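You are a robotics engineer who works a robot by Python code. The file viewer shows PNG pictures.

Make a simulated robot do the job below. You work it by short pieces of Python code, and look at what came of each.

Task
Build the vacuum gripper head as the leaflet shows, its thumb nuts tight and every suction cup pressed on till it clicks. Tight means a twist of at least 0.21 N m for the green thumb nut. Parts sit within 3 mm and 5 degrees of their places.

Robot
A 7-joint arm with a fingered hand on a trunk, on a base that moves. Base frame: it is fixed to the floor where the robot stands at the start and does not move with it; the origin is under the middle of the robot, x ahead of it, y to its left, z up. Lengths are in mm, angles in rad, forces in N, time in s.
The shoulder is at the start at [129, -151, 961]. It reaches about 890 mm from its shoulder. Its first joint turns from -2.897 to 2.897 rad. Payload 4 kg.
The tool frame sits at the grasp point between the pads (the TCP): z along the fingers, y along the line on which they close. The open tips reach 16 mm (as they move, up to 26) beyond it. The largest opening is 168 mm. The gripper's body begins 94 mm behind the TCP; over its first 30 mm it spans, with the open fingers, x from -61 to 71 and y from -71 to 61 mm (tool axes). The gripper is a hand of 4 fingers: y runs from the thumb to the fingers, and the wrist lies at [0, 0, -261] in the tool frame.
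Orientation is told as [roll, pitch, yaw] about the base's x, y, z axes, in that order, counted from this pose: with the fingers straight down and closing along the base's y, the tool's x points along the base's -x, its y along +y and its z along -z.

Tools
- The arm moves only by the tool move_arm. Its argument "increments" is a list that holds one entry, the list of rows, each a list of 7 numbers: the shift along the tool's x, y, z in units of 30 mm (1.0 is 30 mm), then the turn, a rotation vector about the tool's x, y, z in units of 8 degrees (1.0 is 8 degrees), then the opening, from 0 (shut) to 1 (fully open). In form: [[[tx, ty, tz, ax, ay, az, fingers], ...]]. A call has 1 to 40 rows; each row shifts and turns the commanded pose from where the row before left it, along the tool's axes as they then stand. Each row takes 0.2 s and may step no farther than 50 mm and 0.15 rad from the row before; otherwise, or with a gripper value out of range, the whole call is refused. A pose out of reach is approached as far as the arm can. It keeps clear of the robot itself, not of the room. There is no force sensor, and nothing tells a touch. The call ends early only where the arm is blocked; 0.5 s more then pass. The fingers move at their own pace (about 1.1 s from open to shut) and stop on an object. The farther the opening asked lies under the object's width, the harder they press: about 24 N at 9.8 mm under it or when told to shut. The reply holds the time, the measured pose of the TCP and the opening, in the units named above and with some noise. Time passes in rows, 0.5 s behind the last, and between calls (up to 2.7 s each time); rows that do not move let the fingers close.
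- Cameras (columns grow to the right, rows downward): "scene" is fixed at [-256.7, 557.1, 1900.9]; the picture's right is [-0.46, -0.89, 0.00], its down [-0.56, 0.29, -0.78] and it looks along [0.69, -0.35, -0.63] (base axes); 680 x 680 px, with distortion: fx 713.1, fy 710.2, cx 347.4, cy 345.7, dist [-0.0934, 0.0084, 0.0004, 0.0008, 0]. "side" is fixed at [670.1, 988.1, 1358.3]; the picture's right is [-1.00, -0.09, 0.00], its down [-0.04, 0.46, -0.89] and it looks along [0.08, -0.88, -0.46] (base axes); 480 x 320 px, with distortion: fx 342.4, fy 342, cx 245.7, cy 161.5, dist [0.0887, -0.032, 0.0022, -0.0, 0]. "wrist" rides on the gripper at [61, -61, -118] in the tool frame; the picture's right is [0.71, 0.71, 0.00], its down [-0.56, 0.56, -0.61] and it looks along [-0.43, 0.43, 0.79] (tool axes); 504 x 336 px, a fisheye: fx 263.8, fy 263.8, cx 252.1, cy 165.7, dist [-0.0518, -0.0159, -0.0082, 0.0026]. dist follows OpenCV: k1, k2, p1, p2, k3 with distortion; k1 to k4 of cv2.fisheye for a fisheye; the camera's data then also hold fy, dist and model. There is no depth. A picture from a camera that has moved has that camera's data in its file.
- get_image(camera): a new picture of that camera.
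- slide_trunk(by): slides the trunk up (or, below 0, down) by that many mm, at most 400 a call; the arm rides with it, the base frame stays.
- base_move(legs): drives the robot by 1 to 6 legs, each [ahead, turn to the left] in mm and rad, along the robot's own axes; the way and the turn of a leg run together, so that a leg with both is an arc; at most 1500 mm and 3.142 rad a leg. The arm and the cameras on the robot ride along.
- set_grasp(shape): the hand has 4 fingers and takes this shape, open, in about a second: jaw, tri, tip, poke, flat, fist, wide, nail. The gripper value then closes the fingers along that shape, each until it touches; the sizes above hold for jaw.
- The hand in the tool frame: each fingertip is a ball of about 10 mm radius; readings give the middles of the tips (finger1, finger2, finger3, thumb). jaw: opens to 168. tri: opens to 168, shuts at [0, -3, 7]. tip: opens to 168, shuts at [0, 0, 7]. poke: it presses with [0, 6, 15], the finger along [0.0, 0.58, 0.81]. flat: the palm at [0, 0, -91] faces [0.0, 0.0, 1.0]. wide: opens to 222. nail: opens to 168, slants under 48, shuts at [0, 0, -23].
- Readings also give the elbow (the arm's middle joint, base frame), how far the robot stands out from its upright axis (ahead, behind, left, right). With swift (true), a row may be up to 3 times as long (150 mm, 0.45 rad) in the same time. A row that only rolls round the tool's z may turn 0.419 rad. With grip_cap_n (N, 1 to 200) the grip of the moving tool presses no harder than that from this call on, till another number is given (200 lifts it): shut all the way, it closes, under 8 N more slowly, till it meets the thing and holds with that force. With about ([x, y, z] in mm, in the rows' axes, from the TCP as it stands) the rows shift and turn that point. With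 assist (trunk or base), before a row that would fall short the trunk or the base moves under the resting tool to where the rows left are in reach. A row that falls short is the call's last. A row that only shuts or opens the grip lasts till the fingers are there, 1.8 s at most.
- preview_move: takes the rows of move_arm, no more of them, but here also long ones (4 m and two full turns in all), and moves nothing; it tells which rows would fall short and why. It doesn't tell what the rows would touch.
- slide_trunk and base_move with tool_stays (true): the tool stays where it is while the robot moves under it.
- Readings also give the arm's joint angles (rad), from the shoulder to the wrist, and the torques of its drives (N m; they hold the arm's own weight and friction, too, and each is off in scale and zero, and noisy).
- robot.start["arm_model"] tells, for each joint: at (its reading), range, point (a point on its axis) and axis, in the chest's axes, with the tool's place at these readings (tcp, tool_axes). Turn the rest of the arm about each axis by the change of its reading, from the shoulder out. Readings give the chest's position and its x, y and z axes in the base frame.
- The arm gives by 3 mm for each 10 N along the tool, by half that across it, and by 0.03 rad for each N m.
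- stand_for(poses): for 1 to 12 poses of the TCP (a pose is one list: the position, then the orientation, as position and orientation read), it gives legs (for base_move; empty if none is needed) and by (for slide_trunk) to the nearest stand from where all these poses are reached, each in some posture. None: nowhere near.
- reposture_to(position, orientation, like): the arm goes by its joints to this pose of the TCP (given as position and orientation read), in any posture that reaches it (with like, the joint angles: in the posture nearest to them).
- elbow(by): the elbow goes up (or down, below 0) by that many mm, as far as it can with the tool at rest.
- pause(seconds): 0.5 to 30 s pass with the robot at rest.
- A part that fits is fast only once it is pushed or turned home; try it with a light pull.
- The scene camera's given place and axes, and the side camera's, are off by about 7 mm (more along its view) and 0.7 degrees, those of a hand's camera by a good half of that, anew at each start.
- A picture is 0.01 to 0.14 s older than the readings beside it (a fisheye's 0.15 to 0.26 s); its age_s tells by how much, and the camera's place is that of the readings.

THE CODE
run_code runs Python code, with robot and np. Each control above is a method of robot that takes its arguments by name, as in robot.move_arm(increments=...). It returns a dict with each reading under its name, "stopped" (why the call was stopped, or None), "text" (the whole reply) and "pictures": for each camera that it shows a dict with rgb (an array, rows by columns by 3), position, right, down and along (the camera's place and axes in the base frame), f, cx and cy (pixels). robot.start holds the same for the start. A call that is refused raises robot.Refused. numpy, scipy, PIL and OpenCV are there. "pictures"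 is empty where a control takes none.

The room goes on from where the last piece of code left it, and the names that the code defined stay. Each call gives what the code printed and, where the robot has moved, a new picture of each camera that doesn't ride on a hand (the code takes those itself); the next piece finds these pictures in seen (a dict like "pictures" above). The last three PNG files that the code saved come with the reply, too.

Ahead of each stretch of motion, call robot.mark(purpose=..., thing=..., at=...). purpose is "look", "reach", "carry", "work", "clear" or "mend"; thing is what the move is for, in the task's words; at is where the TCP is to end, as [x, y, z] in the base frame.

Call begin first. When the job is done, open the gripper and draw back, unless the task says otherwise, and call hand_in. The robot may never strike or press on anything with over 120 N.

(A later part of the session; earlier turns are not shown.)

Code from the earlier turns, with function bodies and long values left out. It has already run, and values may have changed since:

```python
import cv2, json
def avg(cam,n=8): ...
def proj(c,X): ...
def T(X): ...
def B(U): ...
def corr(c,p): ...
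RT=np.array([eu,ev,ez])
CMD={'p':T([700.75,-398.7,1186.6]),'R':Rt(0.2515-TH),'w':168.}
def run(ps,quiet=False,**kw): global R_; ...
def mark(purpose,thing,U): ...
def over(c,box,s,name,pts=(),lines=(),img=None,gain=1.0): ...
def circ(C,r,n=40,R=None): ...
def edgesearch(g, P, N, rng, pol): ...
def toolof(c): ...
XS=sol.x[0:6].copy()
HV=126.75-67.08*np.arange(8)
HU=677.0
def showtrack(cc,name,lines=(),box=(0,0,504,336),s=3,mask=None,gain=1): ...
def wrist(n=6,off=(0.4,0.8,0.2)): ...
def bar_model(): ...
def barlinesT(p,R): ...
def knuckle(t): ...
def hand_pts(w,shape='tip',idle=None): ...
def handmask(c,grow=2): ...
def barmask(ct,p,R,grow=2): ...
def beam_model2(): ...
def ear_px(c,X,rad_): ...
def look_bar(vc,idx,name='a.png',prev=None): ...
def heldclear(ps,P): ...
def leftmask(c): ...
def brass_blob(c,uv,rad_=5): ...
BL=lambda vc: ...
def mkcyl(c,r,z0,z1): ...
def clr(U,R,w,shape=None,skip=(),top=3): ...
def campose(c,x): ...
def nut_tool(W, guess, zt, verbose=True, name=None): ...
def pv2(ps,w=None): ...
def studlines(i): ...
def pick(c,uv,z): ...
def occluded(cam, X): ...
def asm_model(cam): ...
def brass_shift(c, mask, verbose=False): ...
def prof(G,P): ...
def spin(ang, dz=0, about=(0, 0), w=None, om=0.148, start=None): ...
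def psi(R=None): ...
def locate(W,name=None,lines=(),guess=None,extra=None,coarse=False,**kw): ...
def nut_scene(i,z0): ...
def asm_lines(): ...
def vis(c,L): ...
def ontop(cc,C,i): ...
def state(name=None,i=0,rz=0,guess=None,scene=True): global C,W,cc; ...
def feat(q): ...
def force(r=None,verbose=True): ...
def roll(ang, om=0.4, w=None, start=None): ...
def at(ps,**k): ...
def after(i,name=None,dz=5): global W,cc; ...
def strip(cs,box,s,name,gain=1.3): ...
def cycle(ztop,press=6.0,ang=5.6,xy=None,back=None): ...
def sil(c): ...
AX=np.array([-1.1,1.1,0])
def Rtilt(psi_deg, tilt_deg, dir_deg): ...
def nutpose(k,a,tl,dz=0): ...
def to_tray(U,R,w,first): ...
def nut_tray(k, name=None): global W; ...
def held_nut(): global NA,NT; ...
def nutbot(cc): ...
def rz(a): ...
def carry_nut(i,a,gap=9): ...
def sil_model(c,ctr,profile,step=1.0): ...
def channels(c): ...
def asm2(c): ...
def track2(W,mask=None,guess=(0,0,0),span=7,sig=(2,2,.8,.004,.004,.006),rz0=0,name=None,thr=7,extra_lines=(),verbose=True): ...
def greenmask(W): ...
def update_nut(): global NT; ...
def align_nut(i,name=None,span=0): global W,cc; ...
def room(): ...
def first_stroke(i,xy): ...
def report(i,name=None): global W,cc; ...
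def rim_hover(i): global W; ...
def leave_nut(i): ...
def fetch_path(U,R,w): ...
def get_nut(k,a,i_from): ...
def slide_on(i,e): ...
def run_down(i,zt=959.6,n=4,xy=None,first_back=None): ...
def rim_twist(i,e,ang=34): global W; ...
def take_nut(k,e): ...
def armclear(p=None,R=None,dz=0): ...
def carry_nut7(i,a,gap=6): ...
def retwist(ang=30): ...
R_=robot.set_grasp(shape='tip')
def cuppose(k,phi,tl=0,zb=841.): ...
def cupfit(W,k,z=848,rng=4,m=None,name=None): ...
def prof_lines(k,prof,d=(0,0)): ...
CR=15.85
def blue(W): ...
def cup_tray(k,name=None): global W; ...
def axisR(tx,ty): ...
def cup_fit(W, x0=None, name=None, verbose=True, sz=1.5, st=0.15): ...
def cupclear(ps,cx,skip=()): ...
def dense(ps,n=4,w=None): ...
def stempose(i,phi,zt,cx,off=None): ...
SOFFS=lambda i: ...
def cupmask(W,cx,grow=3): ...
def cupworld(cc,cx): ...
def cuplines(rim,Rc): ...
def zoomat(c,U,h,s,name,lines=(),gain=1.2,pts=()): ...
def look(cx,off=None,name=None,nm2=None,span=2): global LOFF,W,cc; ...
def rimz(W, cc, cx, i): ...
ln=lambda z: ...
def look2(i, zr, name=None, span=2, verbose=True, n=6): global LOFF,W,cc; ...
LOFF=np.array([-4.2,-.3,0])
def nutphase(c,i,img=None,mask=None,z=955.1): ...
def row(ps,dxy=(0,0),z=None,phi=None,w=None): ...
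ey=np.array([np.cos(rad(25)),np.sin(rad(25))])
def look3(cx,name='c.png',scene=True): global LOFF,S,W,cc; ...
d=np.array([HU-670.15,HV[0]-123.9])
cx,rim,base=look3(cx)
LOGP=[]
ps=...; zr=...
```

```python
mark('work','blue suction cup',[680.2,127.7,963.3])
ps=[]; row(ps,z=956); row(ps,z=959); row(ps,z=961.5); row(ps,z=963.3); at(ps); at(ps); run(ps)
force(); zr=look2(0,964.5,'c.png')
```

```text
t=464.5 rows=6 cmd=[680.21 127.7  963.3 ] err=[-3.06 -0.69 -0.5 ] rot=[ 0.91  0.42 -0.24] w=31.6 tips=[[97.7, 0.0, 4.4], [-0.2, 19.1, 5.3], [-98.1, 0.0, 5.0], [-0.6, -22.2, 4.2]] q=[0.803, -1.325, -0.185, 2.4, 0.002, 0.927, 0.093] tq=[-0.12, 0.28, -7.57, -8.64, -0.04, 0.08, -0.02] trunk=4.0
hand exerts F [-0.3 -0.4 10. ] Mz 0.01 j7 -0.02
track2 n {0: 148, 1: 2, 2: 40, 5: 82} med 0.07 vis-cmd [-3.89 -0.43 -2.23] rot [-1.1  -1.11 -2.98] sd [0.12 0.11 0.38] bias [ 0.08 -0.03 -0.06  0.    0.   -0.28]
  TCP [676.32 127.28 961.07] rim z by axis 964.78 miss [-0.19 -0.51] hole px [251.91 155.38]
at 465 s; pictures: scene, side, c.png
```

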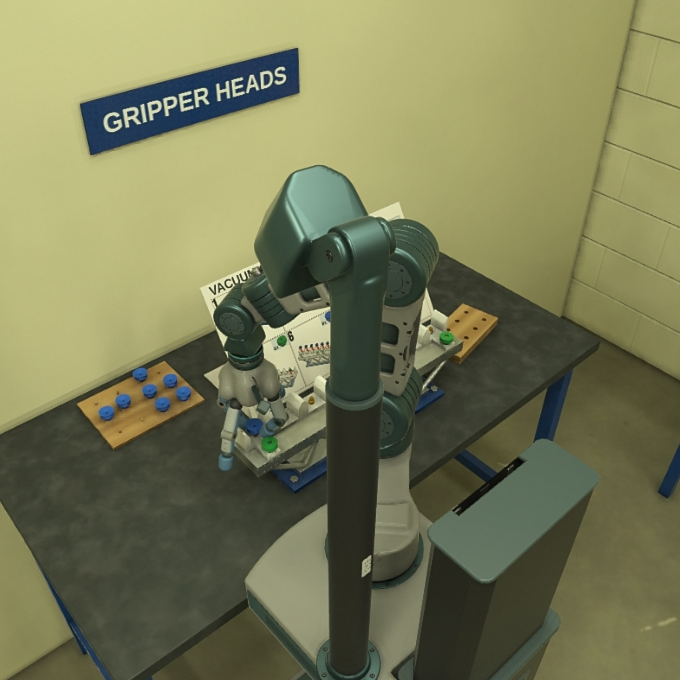

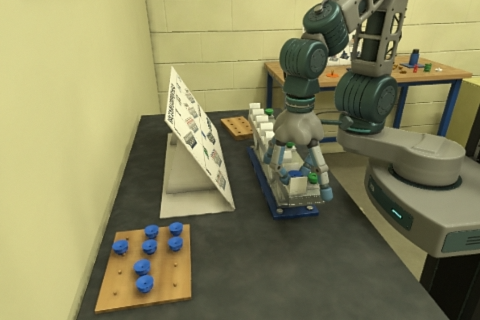

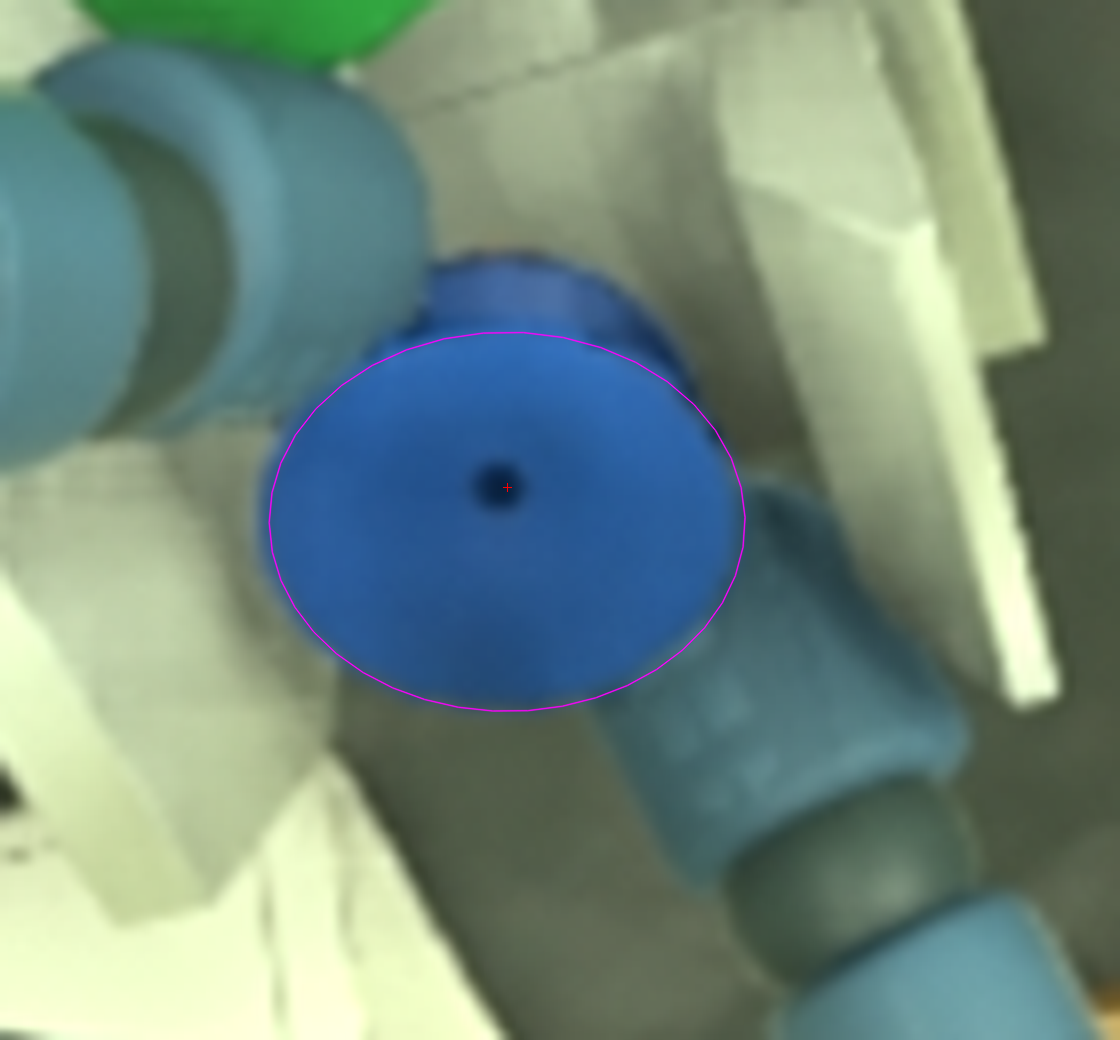

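```python
ps=[]; row(ps,z=965); at(ps); at(ps); run(ps)
force(); zr=look2(0,965.5,'c.png')
```

```text
t=466.0 rows=3 cmd=[680.21 127.7  965.  ] err=[-4.29 -0.27  1.5 ] rot=[ 2.17 -2.3  -3.24] w=31.6 tips=[[97.7, 0.0, 4.4], [-0.2, 19.1, 5.3], [-98.1, 0.0, 5.0], [-0.4, -21.6, 3.4]] q=[0.803, -1.326, -0.192, 2.396, 0.002, 0.934, 0.094] tq=[0.04, 0.13, -4.02, -4.39, -0.06, 0.49, -0.05] trunk=4.0
hand exerts F [-1.6 -1.2 -4.2] Mz 0.04 j7 -0.05
track2 n {0: 146, 1: 2, 2: 40, 5: 86} med 0.07 vis-cmd [-4.16  0.29  0.45] rot [ 0.68 -1.96 -2.51] sd [0.13 0.11 0.39] bias [ 0.1  -0.03 -0.01  0.    0.   -0.27]
  TCP [676.05 127.99 965.45] rim z by axis 969.28 miss [0.06 0.17] hole px [252.18 156.25]
at 466 s; pictures: scene, side, c.png
```

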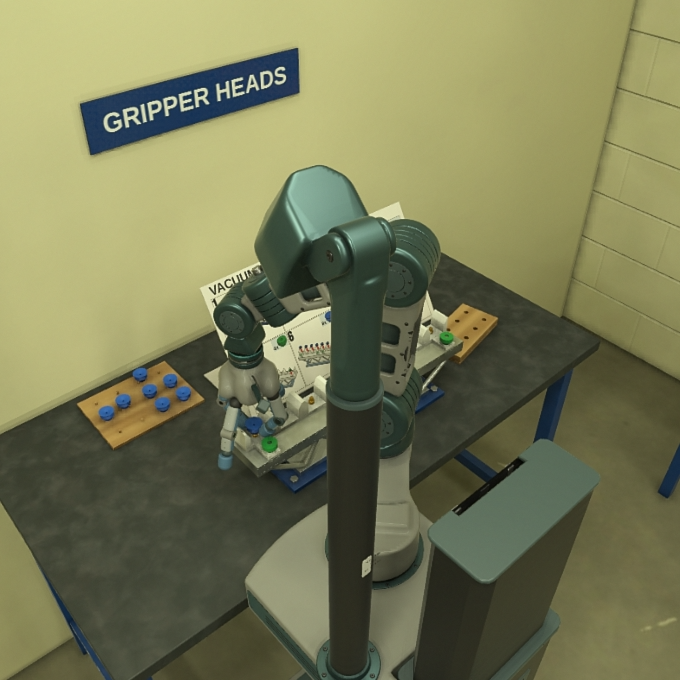

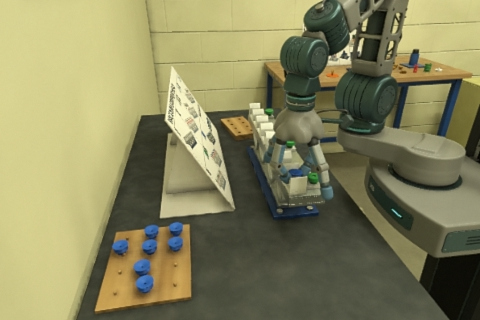

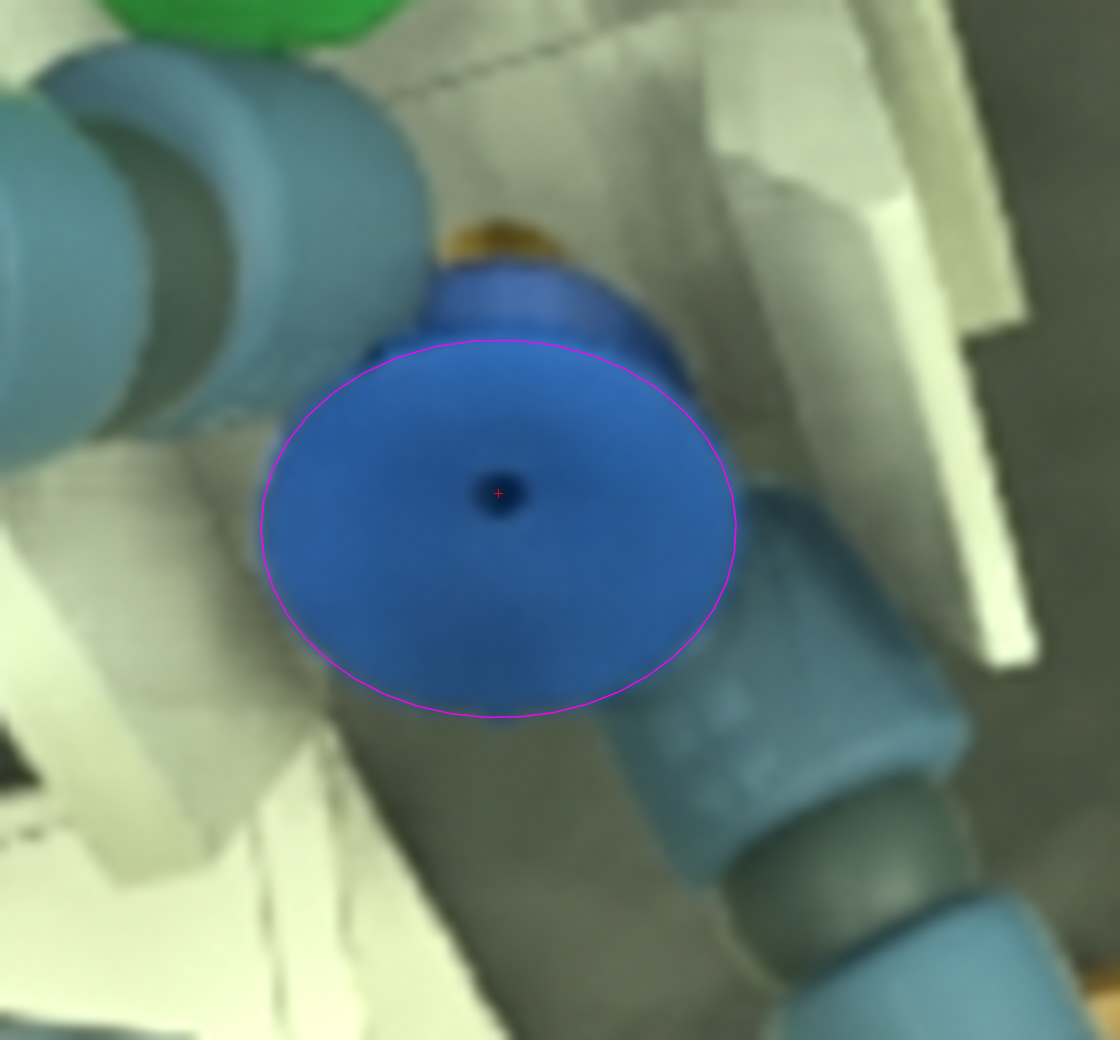

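```python
mark('work','blue suction cup',[680.2,127.6,953.5])
ps=[]; row(ps,(0,-.1),z=962); row(ps,z=959); row(ps,z=956); row(ps,z=953.5); at(ps); run(ps); force(); look2(0,964,verbose=False)
mark('clear','blue suction cup',[679.3,127.3,988])
ps=[]; row(ps,z=958); row(ps,(-.4,-.1),z=959.5,w=33); row(ps,(-.4,-.2),z=962,w=38); row(ps,z=968); row(ps,z=978); row(ps,z=986); row(ps,z=989,w=20); row(ps,z=988.5,w=0); row(ps,z=987);at(ps); at(ps)
run(ps); force()
W=wrist(6,off=(LOFF[0],LOFF[1],-.5)); over(W,(150,60,360,240),5,'w.png',gain=1.3)
S=corr(avg('scene',10),XS); zoomat(S,[HU,HV[0],960],28,16,'s.png',[circ(B([HU,HV[0],964]),CR)],gain=1.5)
```

```text
t=467.0 rows=5 cmd=[680.21 127.6  953.5 ] err=[-3.46  0.24  5.6 ] rot=[ 2.05 -6.77 -1.23] w=32.2 tips=[[97.7, 0.0, 4.4], [0.0, 18.0, 3.6], [-98.1, 0.0, 5.0], [-0.4, -21.6, 3.4]] q=[0.801, -1.321, -0.175, 2.41, 0.0, 0.902, 0.089] tq=[0.43, 0.69, -1.65, -1.71, 0.41, 0.22, 0.01] trunk=4.0
hand exerts F [  0.2  -2.2 -15.7] Mz -0.02 j7 0.01
  TCP [676.36 127.76 958.38] rim z by axis 963.6 miss [0.01 0.03] hole px [252.08 157.22]
t=471.0 rows=11 cmd=[679.41 127.3  987.  ] err=[-5.9  -1.21 -0.6 ] rot=[-1.81 -0.84 -2.24] w=0.0 tips=[[107.9, 0.3, 0.7], [-0.3, 6.6, 7.0], [-109.3, 0.1, -0.5], [-0.6, -5.0, 6.4]] q=[0.799, -1.321, -0.237, 2.358, 0.002, 1.021, 0.093] tq=[-0.33, 0.08, -5.12, -6.34, -0.04, 0.01, -0.01] trunk=4.0
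hand exerts F [-0.1 -0.2  0.1] Mz -0.0 j7 -0.01
at 471 s; pictures: scene, side, w.png, s.png
```

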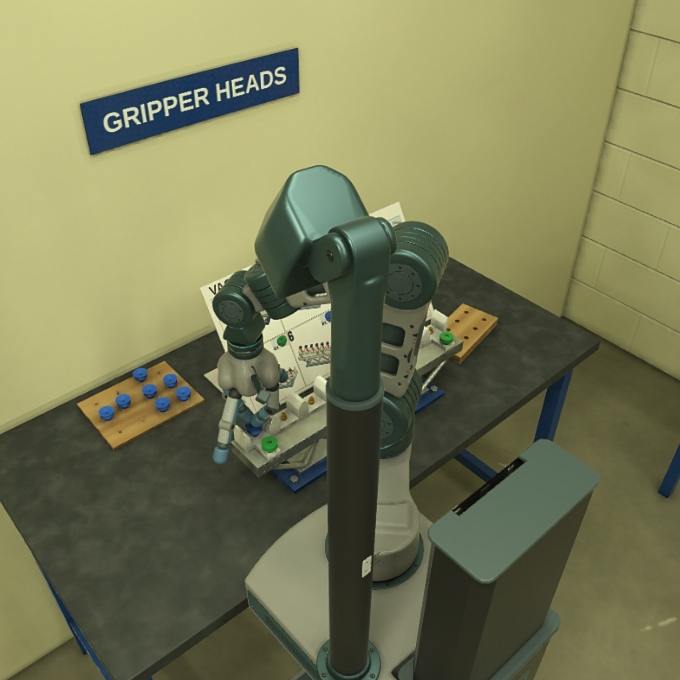

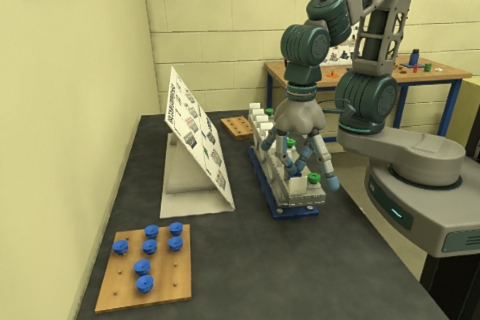

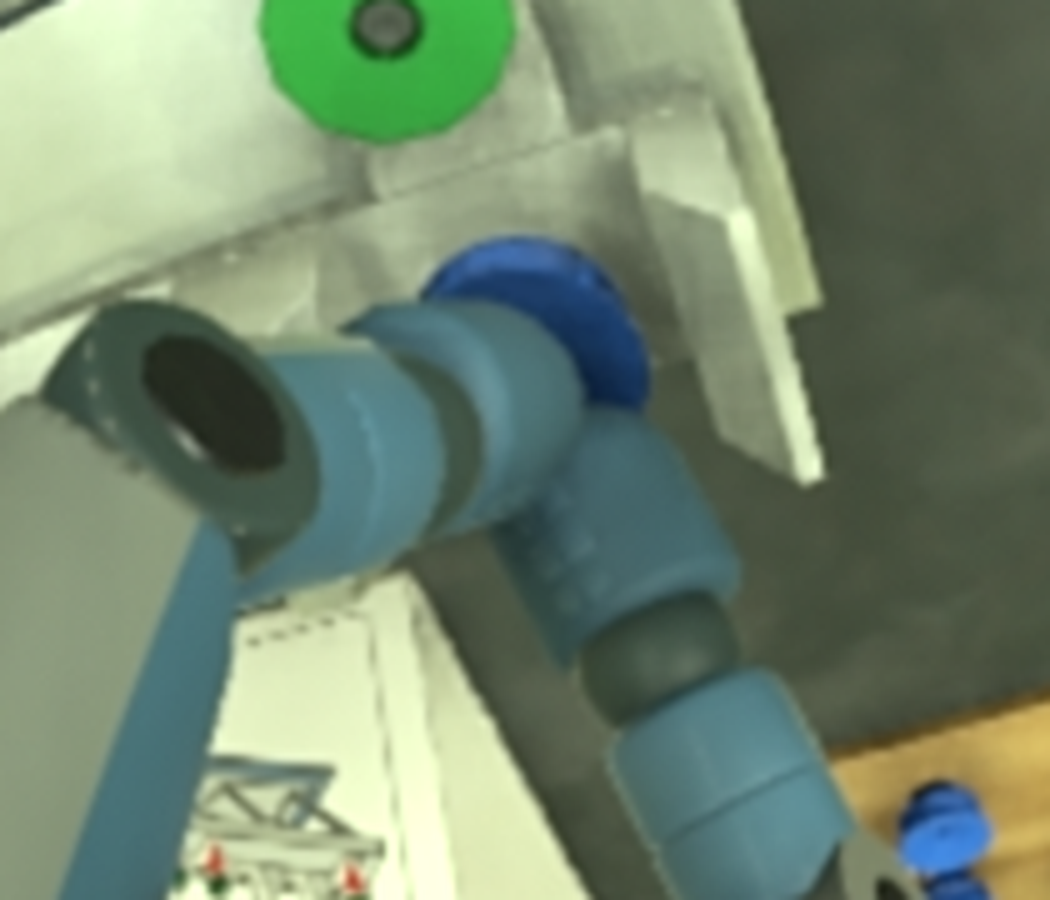

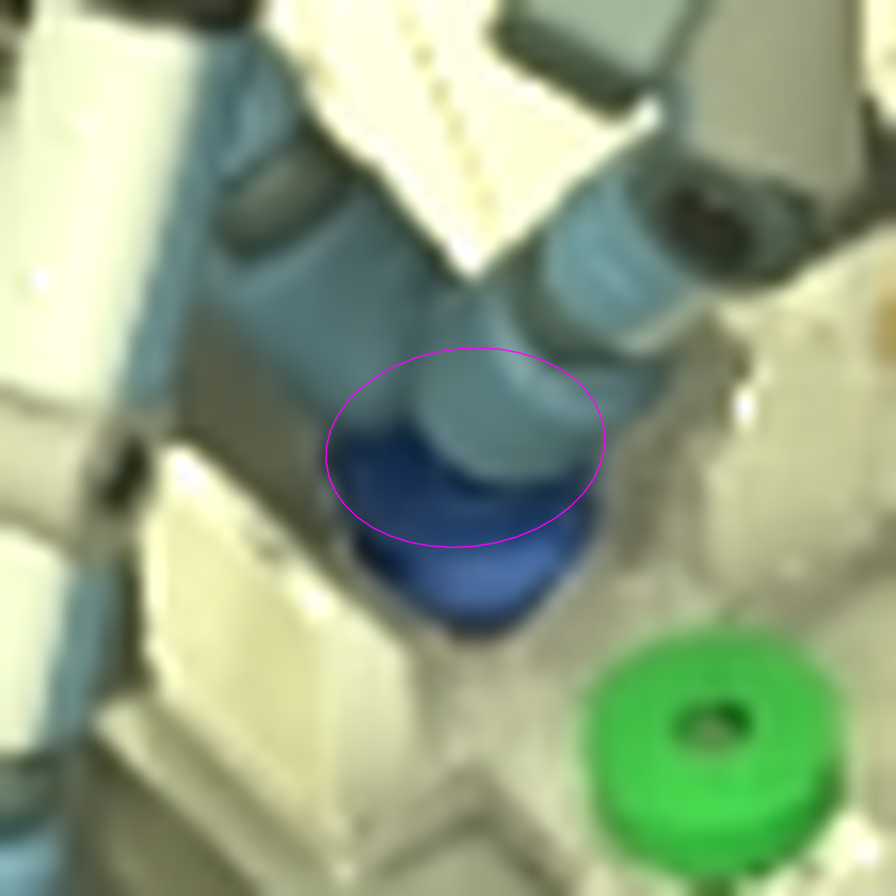

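```python
def cupprof(z): return [(CR,z),(CR,z-.8),(14.2,z-9),(14.2,z-11.5),(8.3,z-22)]
def cupz(c,i,z0,mask=None,name=None,box=12,s=10,rng=2.5,verbose=True):
    # height of a cup on stem i from its outline (blue against the rest)
    f=c['f64']; bl=400*(f[...,2]-f[...,1])/(f.sum(2)+60); z=z0; t=np.linspace(0,2*np.pi,96,endpoint=False); Dd=np.c_[np.cos(t),np.sin(t),0*t]
    for it in range(3):
        X=np.vstack([np.r_[HU,HV[i],zz]+Dd*r for r,zz in cupprof(z)]); P=proj(c,B(X)); h=cv2.convexHull(P.astype(np.float32),returnPoints=False).ravel()
        X=X[h]; P=P[h]; Tn=np.roll(P,-1,0)-np.roll(P,1,0); Tn/=np.linalg.norm(Tn,axis=1)[:,None]; N=np.c_[Tn[:,1],-Tn[:,0]]; N*=np.sign(((P-P.mean(0))*N).sum(1))[:,None]
        ok=np.ones(len(P),bool) if mask is None else ~mask[np.round(P[:,1]).astype(int),np.round(P[:,0]).astype(int)]
        off,st=edgesearch(bl,P,N,rng if it==0 else 1.5,-1); ok&=st>6
        J=((proj(c,B(X+[0,0,1]))-P)*N).sum(1); k=ok&(np.abs(J)>.3*np.abs(J).max()); dz=np.median(off[k]/J[k]); z+=dz
    if verbose: print('  cup',i,'outline z',round(z,2),'n',k.sum(),'up/down',[np.round(np.median(off[k&m]/J[k&m])+z-dz,2) if (k&m).any() else None for m in (J>0,J<0)])
    if name:
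        q=P.mean(0).astype(int); R_px=int(np.abs(P-P.mean(0)).max())+box; c2=dict(c); c2['Q']=(P+N*off[:,None])[k]; c2['e']=off[k]-J[k]*dz
        showtrack(c2,name,lines=[B(np.vstack([X,X[:1]]))],box=(q[0]-R_px,q[1]-R_px,q[0]+R_px,q[1]+R_px),s=s,gain=1.4)
    return z
def cupmask_on(W,i,z):
    p,Rr=toolof(W); return cupmask(W,np.r_[(RT@Rr).T@(np.array([HU,HV[i],z])-T(p)),0,0],4)
cc=track2(W,cupmask_on(W,0,964),span=3,sig=(2,2,1.2,.004,.004,.006)); LOFF=cc['U']-CMD['p']
print('tip centre',cc['U']+cc['RT']@(AX+[0,.8,7]))
cupz(cc,0,964,handmask(W,0),'c.png'); print(nutphase(cc,0,mask=handmask(W)))
S0=corr(avg('scene',30),XS); ms=np.zeros((680,680),bool); ms[:int(proj(S0,B([HU,HV[0],955]))[0][1])]=True; cupz(S0,0,964,ms,'s.png',box=8,s=20)
```

```text
track2 n {0: 140, 1: 2, 2: 40, 5: 92} med 0.07 vis-cmd [-3.99 -0.32 -1.02] rot [-0.87 -1.59 -3.04] sd [0.18 0.11 0.45] bias [ 0.09  0.   -0.01  0.    0.   -0.3 ]
tip centre [677.61 126.77 978.98]
  cup 0 outline z 963.2 n 35 up/down [np.float64(961.63), np.float64(963.27)]
({10: (0.03, -1.7), 12: (0.1, 6.4), 14: (0.021, -4.4), 16: (0.023, -3.7)}, 180)
  cup 0 outline z 965.31 n 42 up/down [None, np.float64(965.31)]
at 471 s; pictures: c.png, s.png
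```

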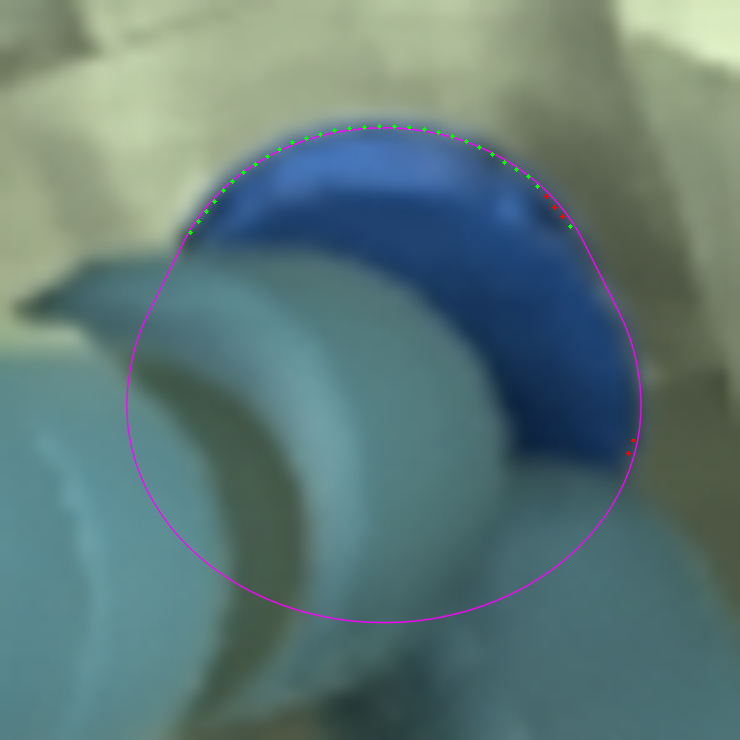

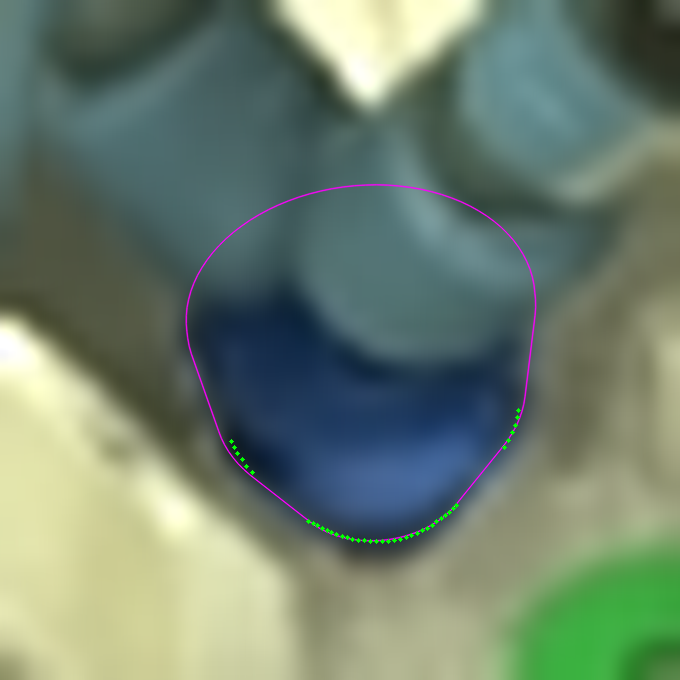

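```python
def look4(i,z,name=None,scene=True):
    global W,cc,LOFF,S
    F,_=force(); W=wrist(6,off=(LOFF[0],LOFF[1],-.3*F[2]-.6))
    cc=track2(W,cupmask_on(W,i,z),span=2,sig=(2,2,1.2,.004,.004,.006),verbose=False); LOFF=cc['U']-CMD['p']
    print('  cmd z',CMD['p'][2],'TCP',cc['U'].round(2),'read z',round(R_['position'][2],1),'tips',R_['fingertips'][1],R_['fingertips'][3],'w',R_['width'])
    zz=cupz(cc,i,z,handmask(W,0),name)
    if scene: S=corr(avg('scene',15),XS); cupz(S,i,z+2,ms)
    return F,zz
mark('work','blue suction cup',[678.9,127.3,968])
ps=[]; row(ps,(-.5,0),z=983); row(ps,z=979.5); row(ps,z=976.5); at(ps); run(ps,quiet=True)
for k in range(5):
    F,zz=look4(0,963.2,'c.png')
    if F[2]<-26 or k==4: break
    ps=[]; row(ps,z=CMD['p'][2]-3); at(ps); run(ps,quiet=True)
```

```text
hand exerts F [ -0.9  -0.1 -17.6] Mz 0.02 j7 -0.03
  cmd z 976.5 TCP [676.06 127.42 981.02] read z 982.5 tips [0.6, 7.2, 5.7] [-0.6, -5.0, 6.4] w 0.0
  cup 0 outline z 963.1 n 32 up/down [None, np.float64(963.1)]
  cup 0 outline z 965.21 n 42 up/down [None, np.float64(965.21)]
hand exerts F [ -0.4   0.1 -25.2] Mz -0.0 j7 -0.01
  cmd z 973.5 TCP [676.26 127.38 980.79] read z 982.3 tips [0.6, 7.2, 5.7] [-0.6, -5.0, 6.4] w 0.0
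  cup 0 outline z 963.29 n 32 up/down [None, np.float64(963.29)]
  cup 0 outline z 965.26 n 42 up/down [None, np.float64(965.26)]
hand exerts F [  0.1   0.6 -34. ] Mz -0.0 j7 -0.01
  cmd z 970.5 TCP [676.41 127.42 980.38] read z 982.2 tips [0.6, 7.2, 5.7] [-0.6, -5.0, 6.4] w 0.0
  cup 0 outline z 963.26 n 32 up/down [None, np.float64(963.26)]
  cup 0 outline z 965.25 n 42 up/down [None, np.float64(965.25)]
at 473 s; pictures: scene, side, c.png
```

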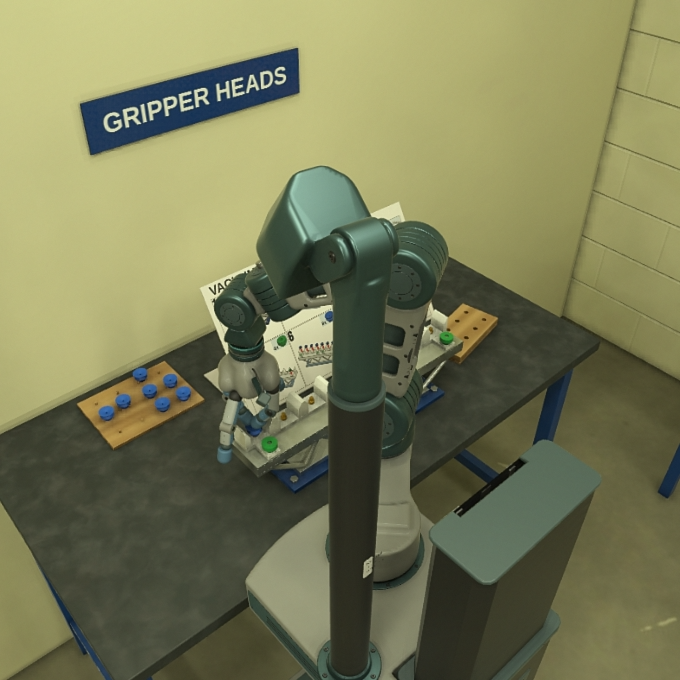

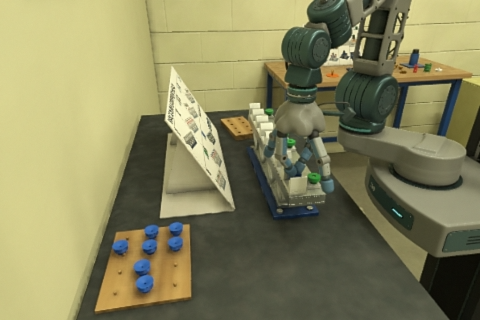

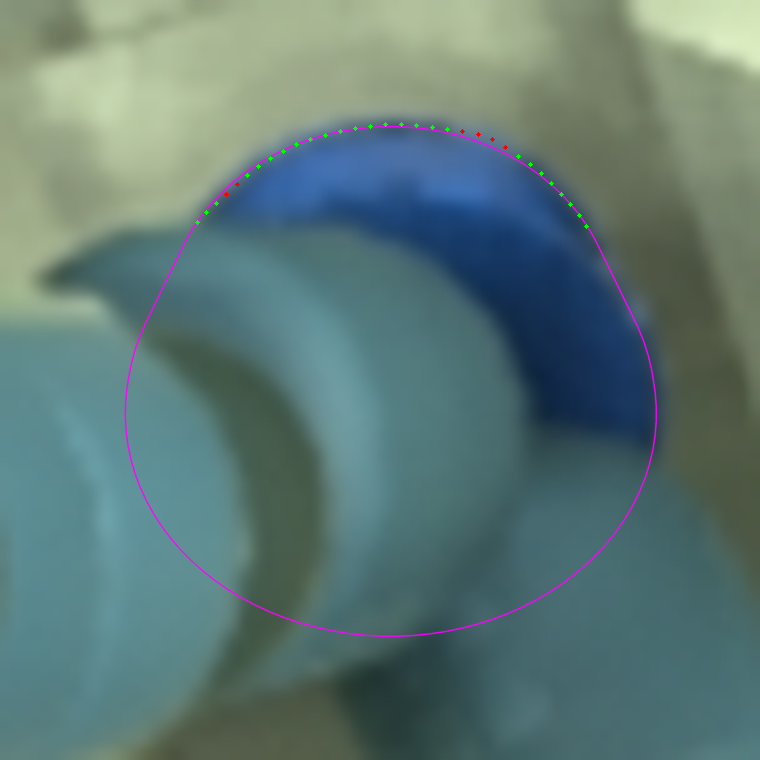

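```python
mark('work','blue suction cup',[678.9,127.3,965.7])
ps=[]; row(ps,z=968); row(ps,z=965.7); at(ps); run(ps,quiet=True)
F,zz=look4(0,963.2,'c.png')
```

```text
hand exerts F [  0.8   1.4 -47.9] Mz 0.01 j7 -0.02
  cmd z 965.7 TCP [676.66 127.49 979.9 ] read z 980.7 tips [0.6, 7.2, 5.7] [-0.6, -5.0, 6.4] w 0.0
  cup 0 outline z 963.36 n 32 up/down [None, np.float64(963.36)]
  cup 0 outline z 965.27 n 42 up/down [None, np.float64(965.27)]
at 474 s; pictures: scene, side, c.png
```

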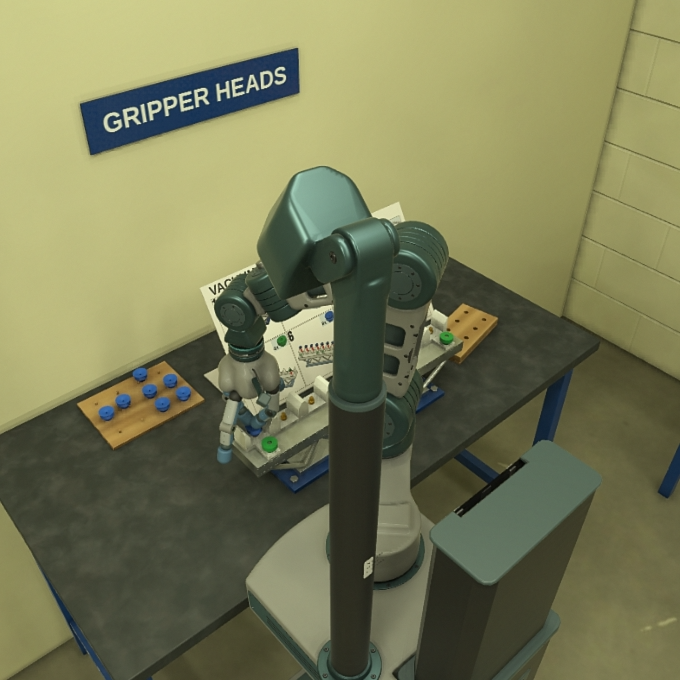

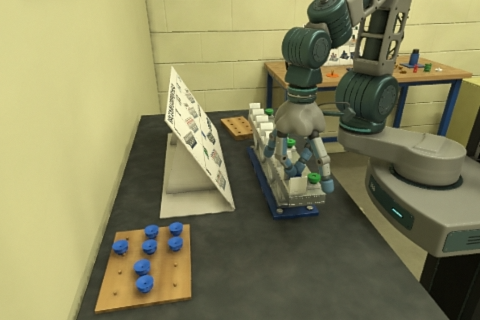

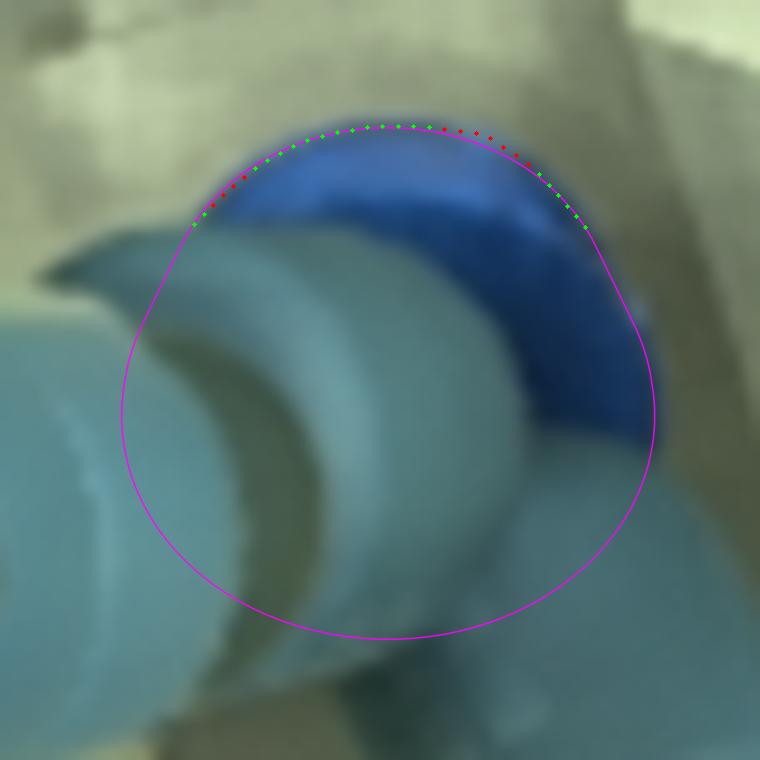

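```python
mark('reach','blue suction cup',[679.2,127.5,960.7])
ps=[]; row(ps,z=974); row(ps,z=983); row(ps,z=985.5,w=37); row(ps,(.3,.2),z=982); row(ps,z=974); row(ps,z=966); row(ps,z=961.5); row(ps,z=960.7); at(ps,w=0); at(ps); at(ps)
run(ps); force(); zr=look2(0,964,'c.png')
mark('work','blue suction cup',[679.2,127.5,966.5])
for z in (963.2,964.4,965.4,966.4):
    ps=[]; row(ps,z=z); at(ps); run(ps,quiet=True); F,_=force(); zr=look2(0,zr,'c.png',verbose=False)
    if zr>966 or F[2]>16: break
```

```text
t=478.1 rows=11 cmd=[679.21 127.5  960.7 ] err=[-2.75  0.41 -1.4 ] rot=[-0.42  0.91 -3.24] w=26.0 tips=[[100.2, 0.0, 4.3], [0.2, 21.5, 6.0], [-98.4, 0.1, 4.9], [0.0, -19.8, 5.1]] q=[0.785, -1.307, -0.188, 2.417, 0.002, 0.915, 0.091] tq=[-0.85, 0.2, -6.54, -8.47, -0.07, -0.52, -0.04] trunk=4.0
hand exerts F [1.7 0.9 5.2] Mz 0.03 j7 -0.04
track2 n {0: 149, 1: 2, 2: 40, 5: 82} med 0.08 vis-cmd [-3.66 -0.3  -1.35] rot [-1.11 -0.04 -3.11] sd [0.12 0.11 0.38] bias [ 0.07  0.03 -0.04  0.    0.   -0.28]
  TCP [675.55 127.2  959.35] rim z by axis 965.6 miss [0.22 0.63] hole px [254.75 159.19]
hand exerts F [0.6 0.1 8.2] Mz 0.0 j7 -0.01
  TCP [675.58 127.25 960.21] rim z by axis 966.29 miss [0.24 0.67] hole px [254.72 158.98]
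at 479 s; pictures: scene, side, c.png
```

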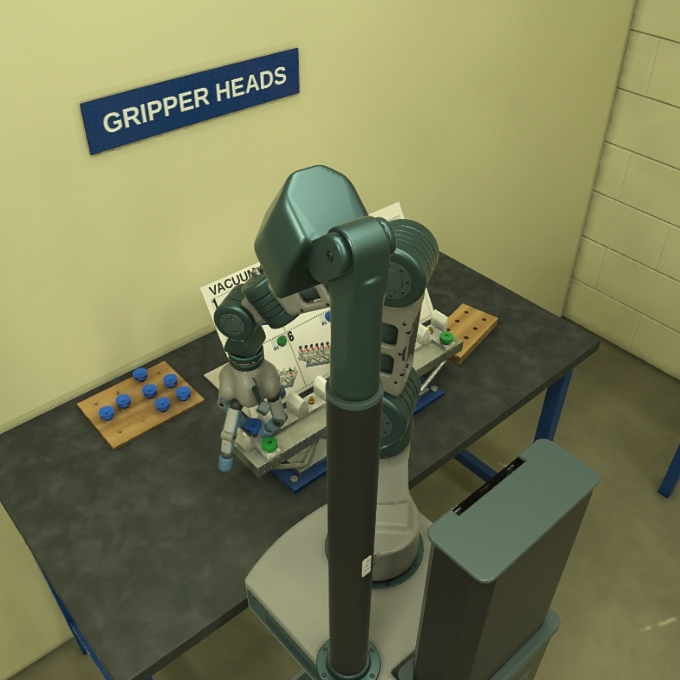

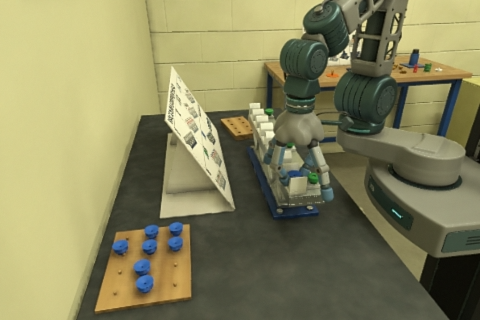

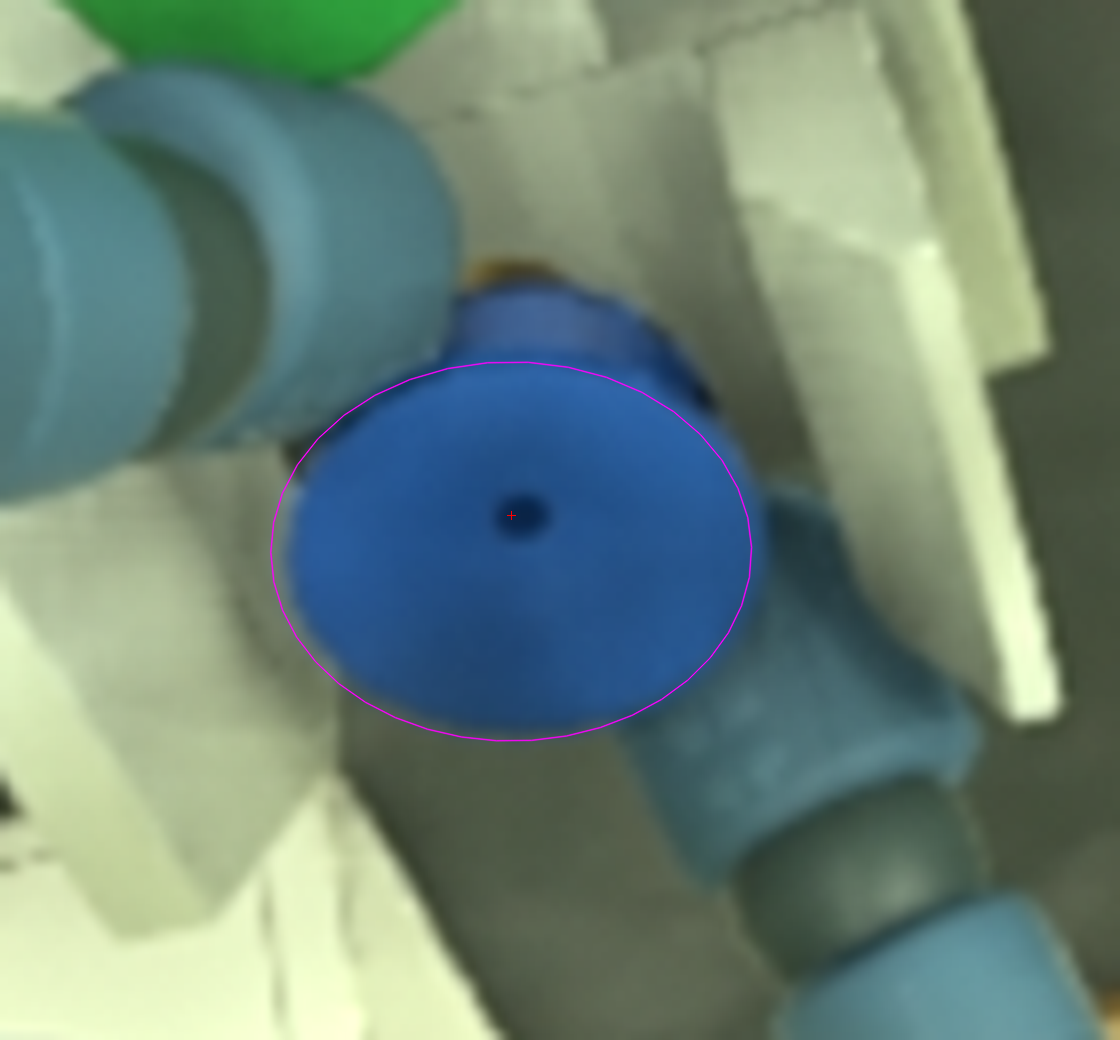

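```python
mark('mend','blue suction cup',[679.2,127.5,975])
for z in (964.0,964.8,965.6,966.4):
    ps=[]; row(ps,z=z); at(ps); run(ps,quiet=True); F,_=force(); zr=look2(0,zr+.8,'c.png',verbose=False)
    if F[2]<3: break
ps=[]; row(ps,z=970); row(ps,z=975); at(ps); at(ps); run(ps); force()
cx,rim,base=look3(np.array([-.8,2,-5.5,0,0]))
```

```text
hand exerts F [ 0.5 -0.3  9.8] Mz 0.0 j7 -0.01
  TCP [675.63 127.25 961.43] rim z by axis 967.59 miss [0.23 0.67] hole px [254.69 159.  ]
hand exerts F [-0.5 -0.7 -1.5] Mz 0.02 j7 -0.03
  TCP [675.89 127.41 964.88] rim z by axis 972.6 miss [0.35 0.99] hole px [254.9  160.46]
t=481.6 rows=4 cmd=[679.21 127.5  975.  ] err=[-4.  -0.4 -1.7] rot=[ 0.42 -0.91 -3.24] w=26.4 tips=[[97.3, -0.5, 5.0], [0.2, 21.5, 6.0], [-98.4, 0.1, 4.9], [-0.5, -18.7, 4.8]] q=[0.787, -1.307, -0.22, 2.388, 0.002, 0.972, 0.089] tq=[-0.39, 0.09, -4.8, -6.34, -0.01, 0.0, 0.01] trunk=4.0
hand exerts F [-0.  -0.2 -0.5] Mz -0.02 j7 0.01
track2 n {0: 144, 1: 2, 2: 40, 4: 11, 5: 92} med 0.08 vis-cmd [-3.17 -0.11 -1.12] rot [-0.12 -1.46 -2.53] sd [0.15 0.11 0.4 ] bias [ 0.09 -0.03 -0.03 -0.   -0.04 -0.28]
cup rim [-0.65  2.26 -6.81] tilt deg [ 3.5 -0.2] sd [0.33 0.33 0.6 ] [0.7 0.9] n 72 med 0.17 hole res [-0.02 -0.17]
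  TCP [676.04 127.39 973.88] rim [678.36 127.75 980.69] base [677.2  127.13 958.73] axis [-0.05 -0.03 -1.  ]
  hole tri [678.14 127.52 975.25] fit [678.08 127.6  975.35]
at 482 s; pictures: scene, side, c.png, s.png
```

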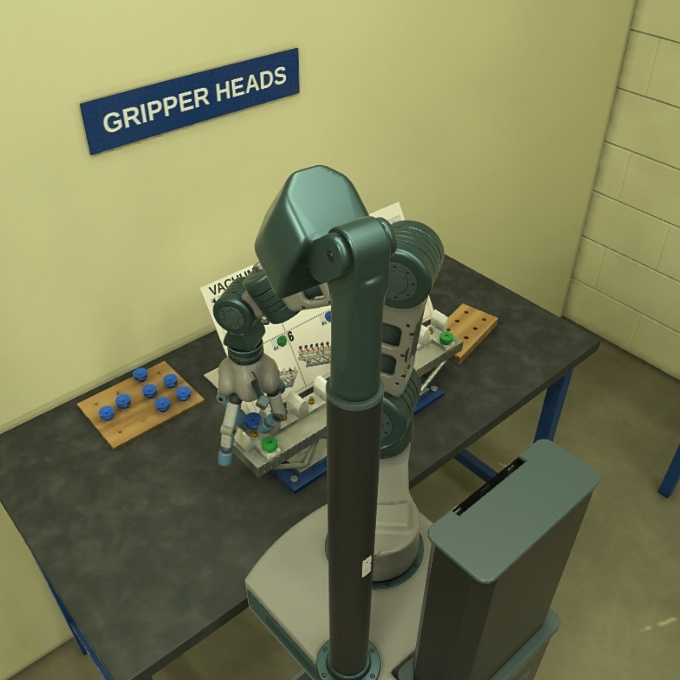

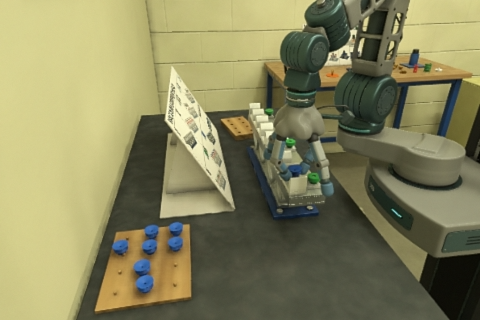

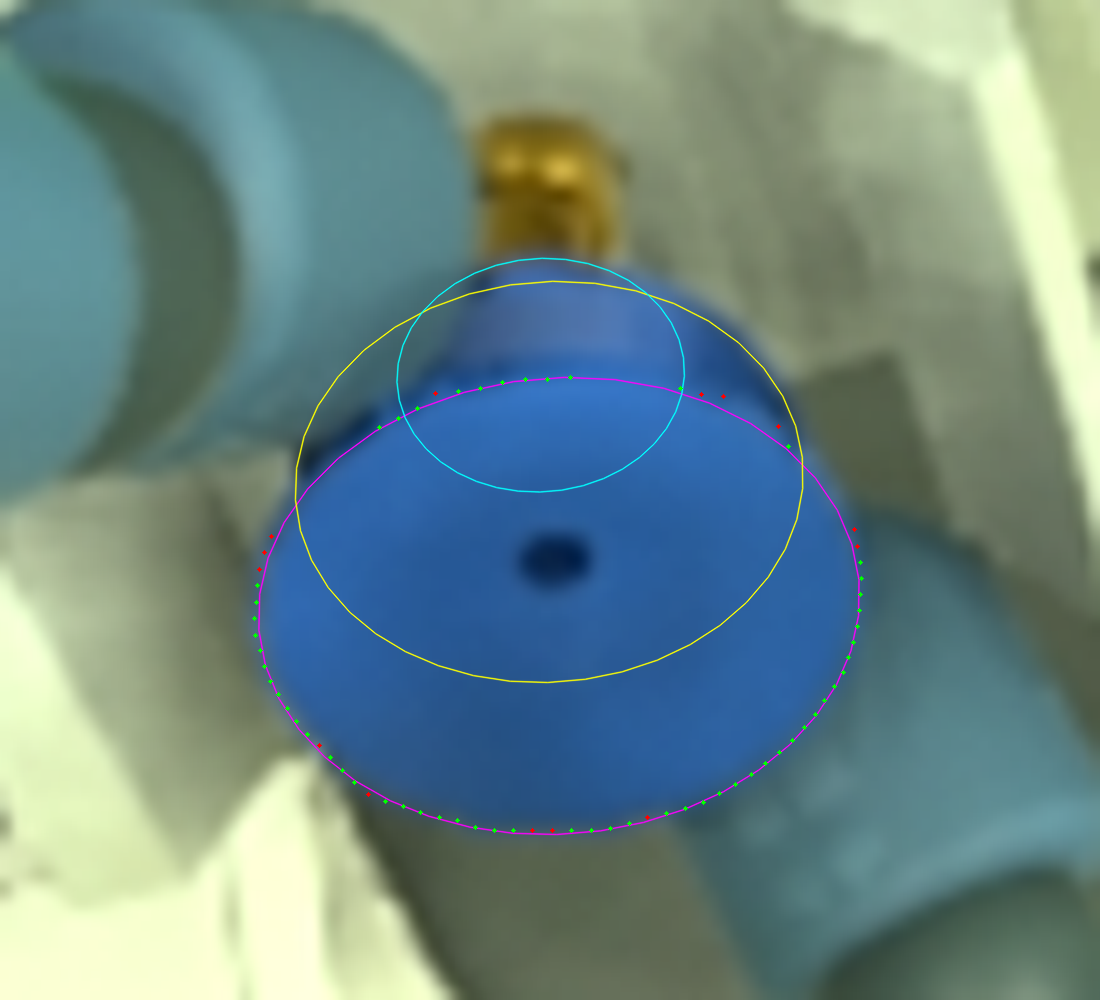

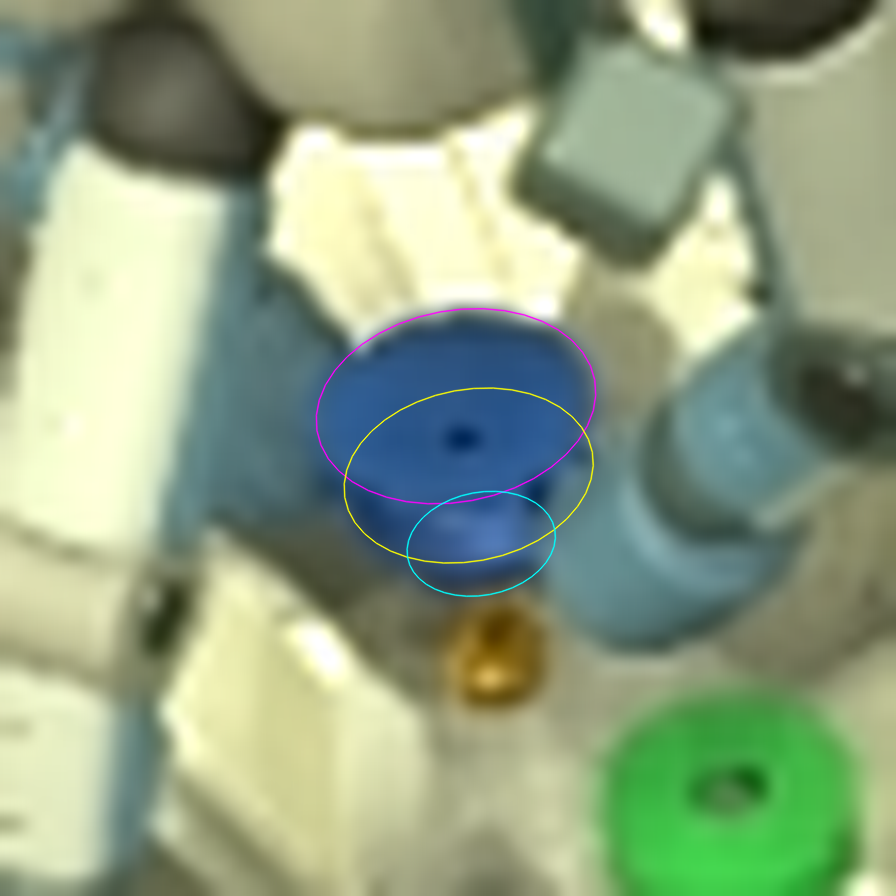

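```python
mark('work','blue suction cup',[678.7,127,954])
ps=[]; row(ps,(-.5,-.5),z=970); row(ps,z=965.5); row(ps,z=962); row(ps,z=958.5); row(ps,z=955.8); row(ps,z=954.2); at(ps); at(ps); run(ps)
force(); zr=look2(0,964,'c.png')
```

```text
t=483.4 rows=8 cmd=[678.71 127.   954.2 ] err=[-5.65 -2.24 -0.7 ] rot=[-2.24  0.06 -3.24] w=25.5 tips=[[97.3, -0.5, 5.0], [0.3, 14.3, 2.1], [-98.4, 0.1, 4.9], [0.1, -15.0, 3.1]] q=[0.782, -1.302, -0.183, 2.435, 0.002, 0.888, 0.091] tq=[-0.59, -0.33, -5.15, -5.57, -0.31, 0.42, 0.01] trunk=3.0
hand exerts F [-2.1  0.2  0.8] Mz -0.019 j7 0.01
track2 n {0: 149, 1: 2, 2: 40, 5: 82} med 0.08 vis-cmd [-4.03 -0.54 -0.86] rot [-0.73 -0.77 -2.77] sd [0.12 0.11 0.36] bias [ 0.09 -0.   -0.    0.    0.   -0.25]
  TCP [674.68 126.46 953.34] rim z by axis 971.09 miss [-0.4  -1.11] hole px [253.15 173.68]
at 483 s; pictures: scene, side, c.png
```

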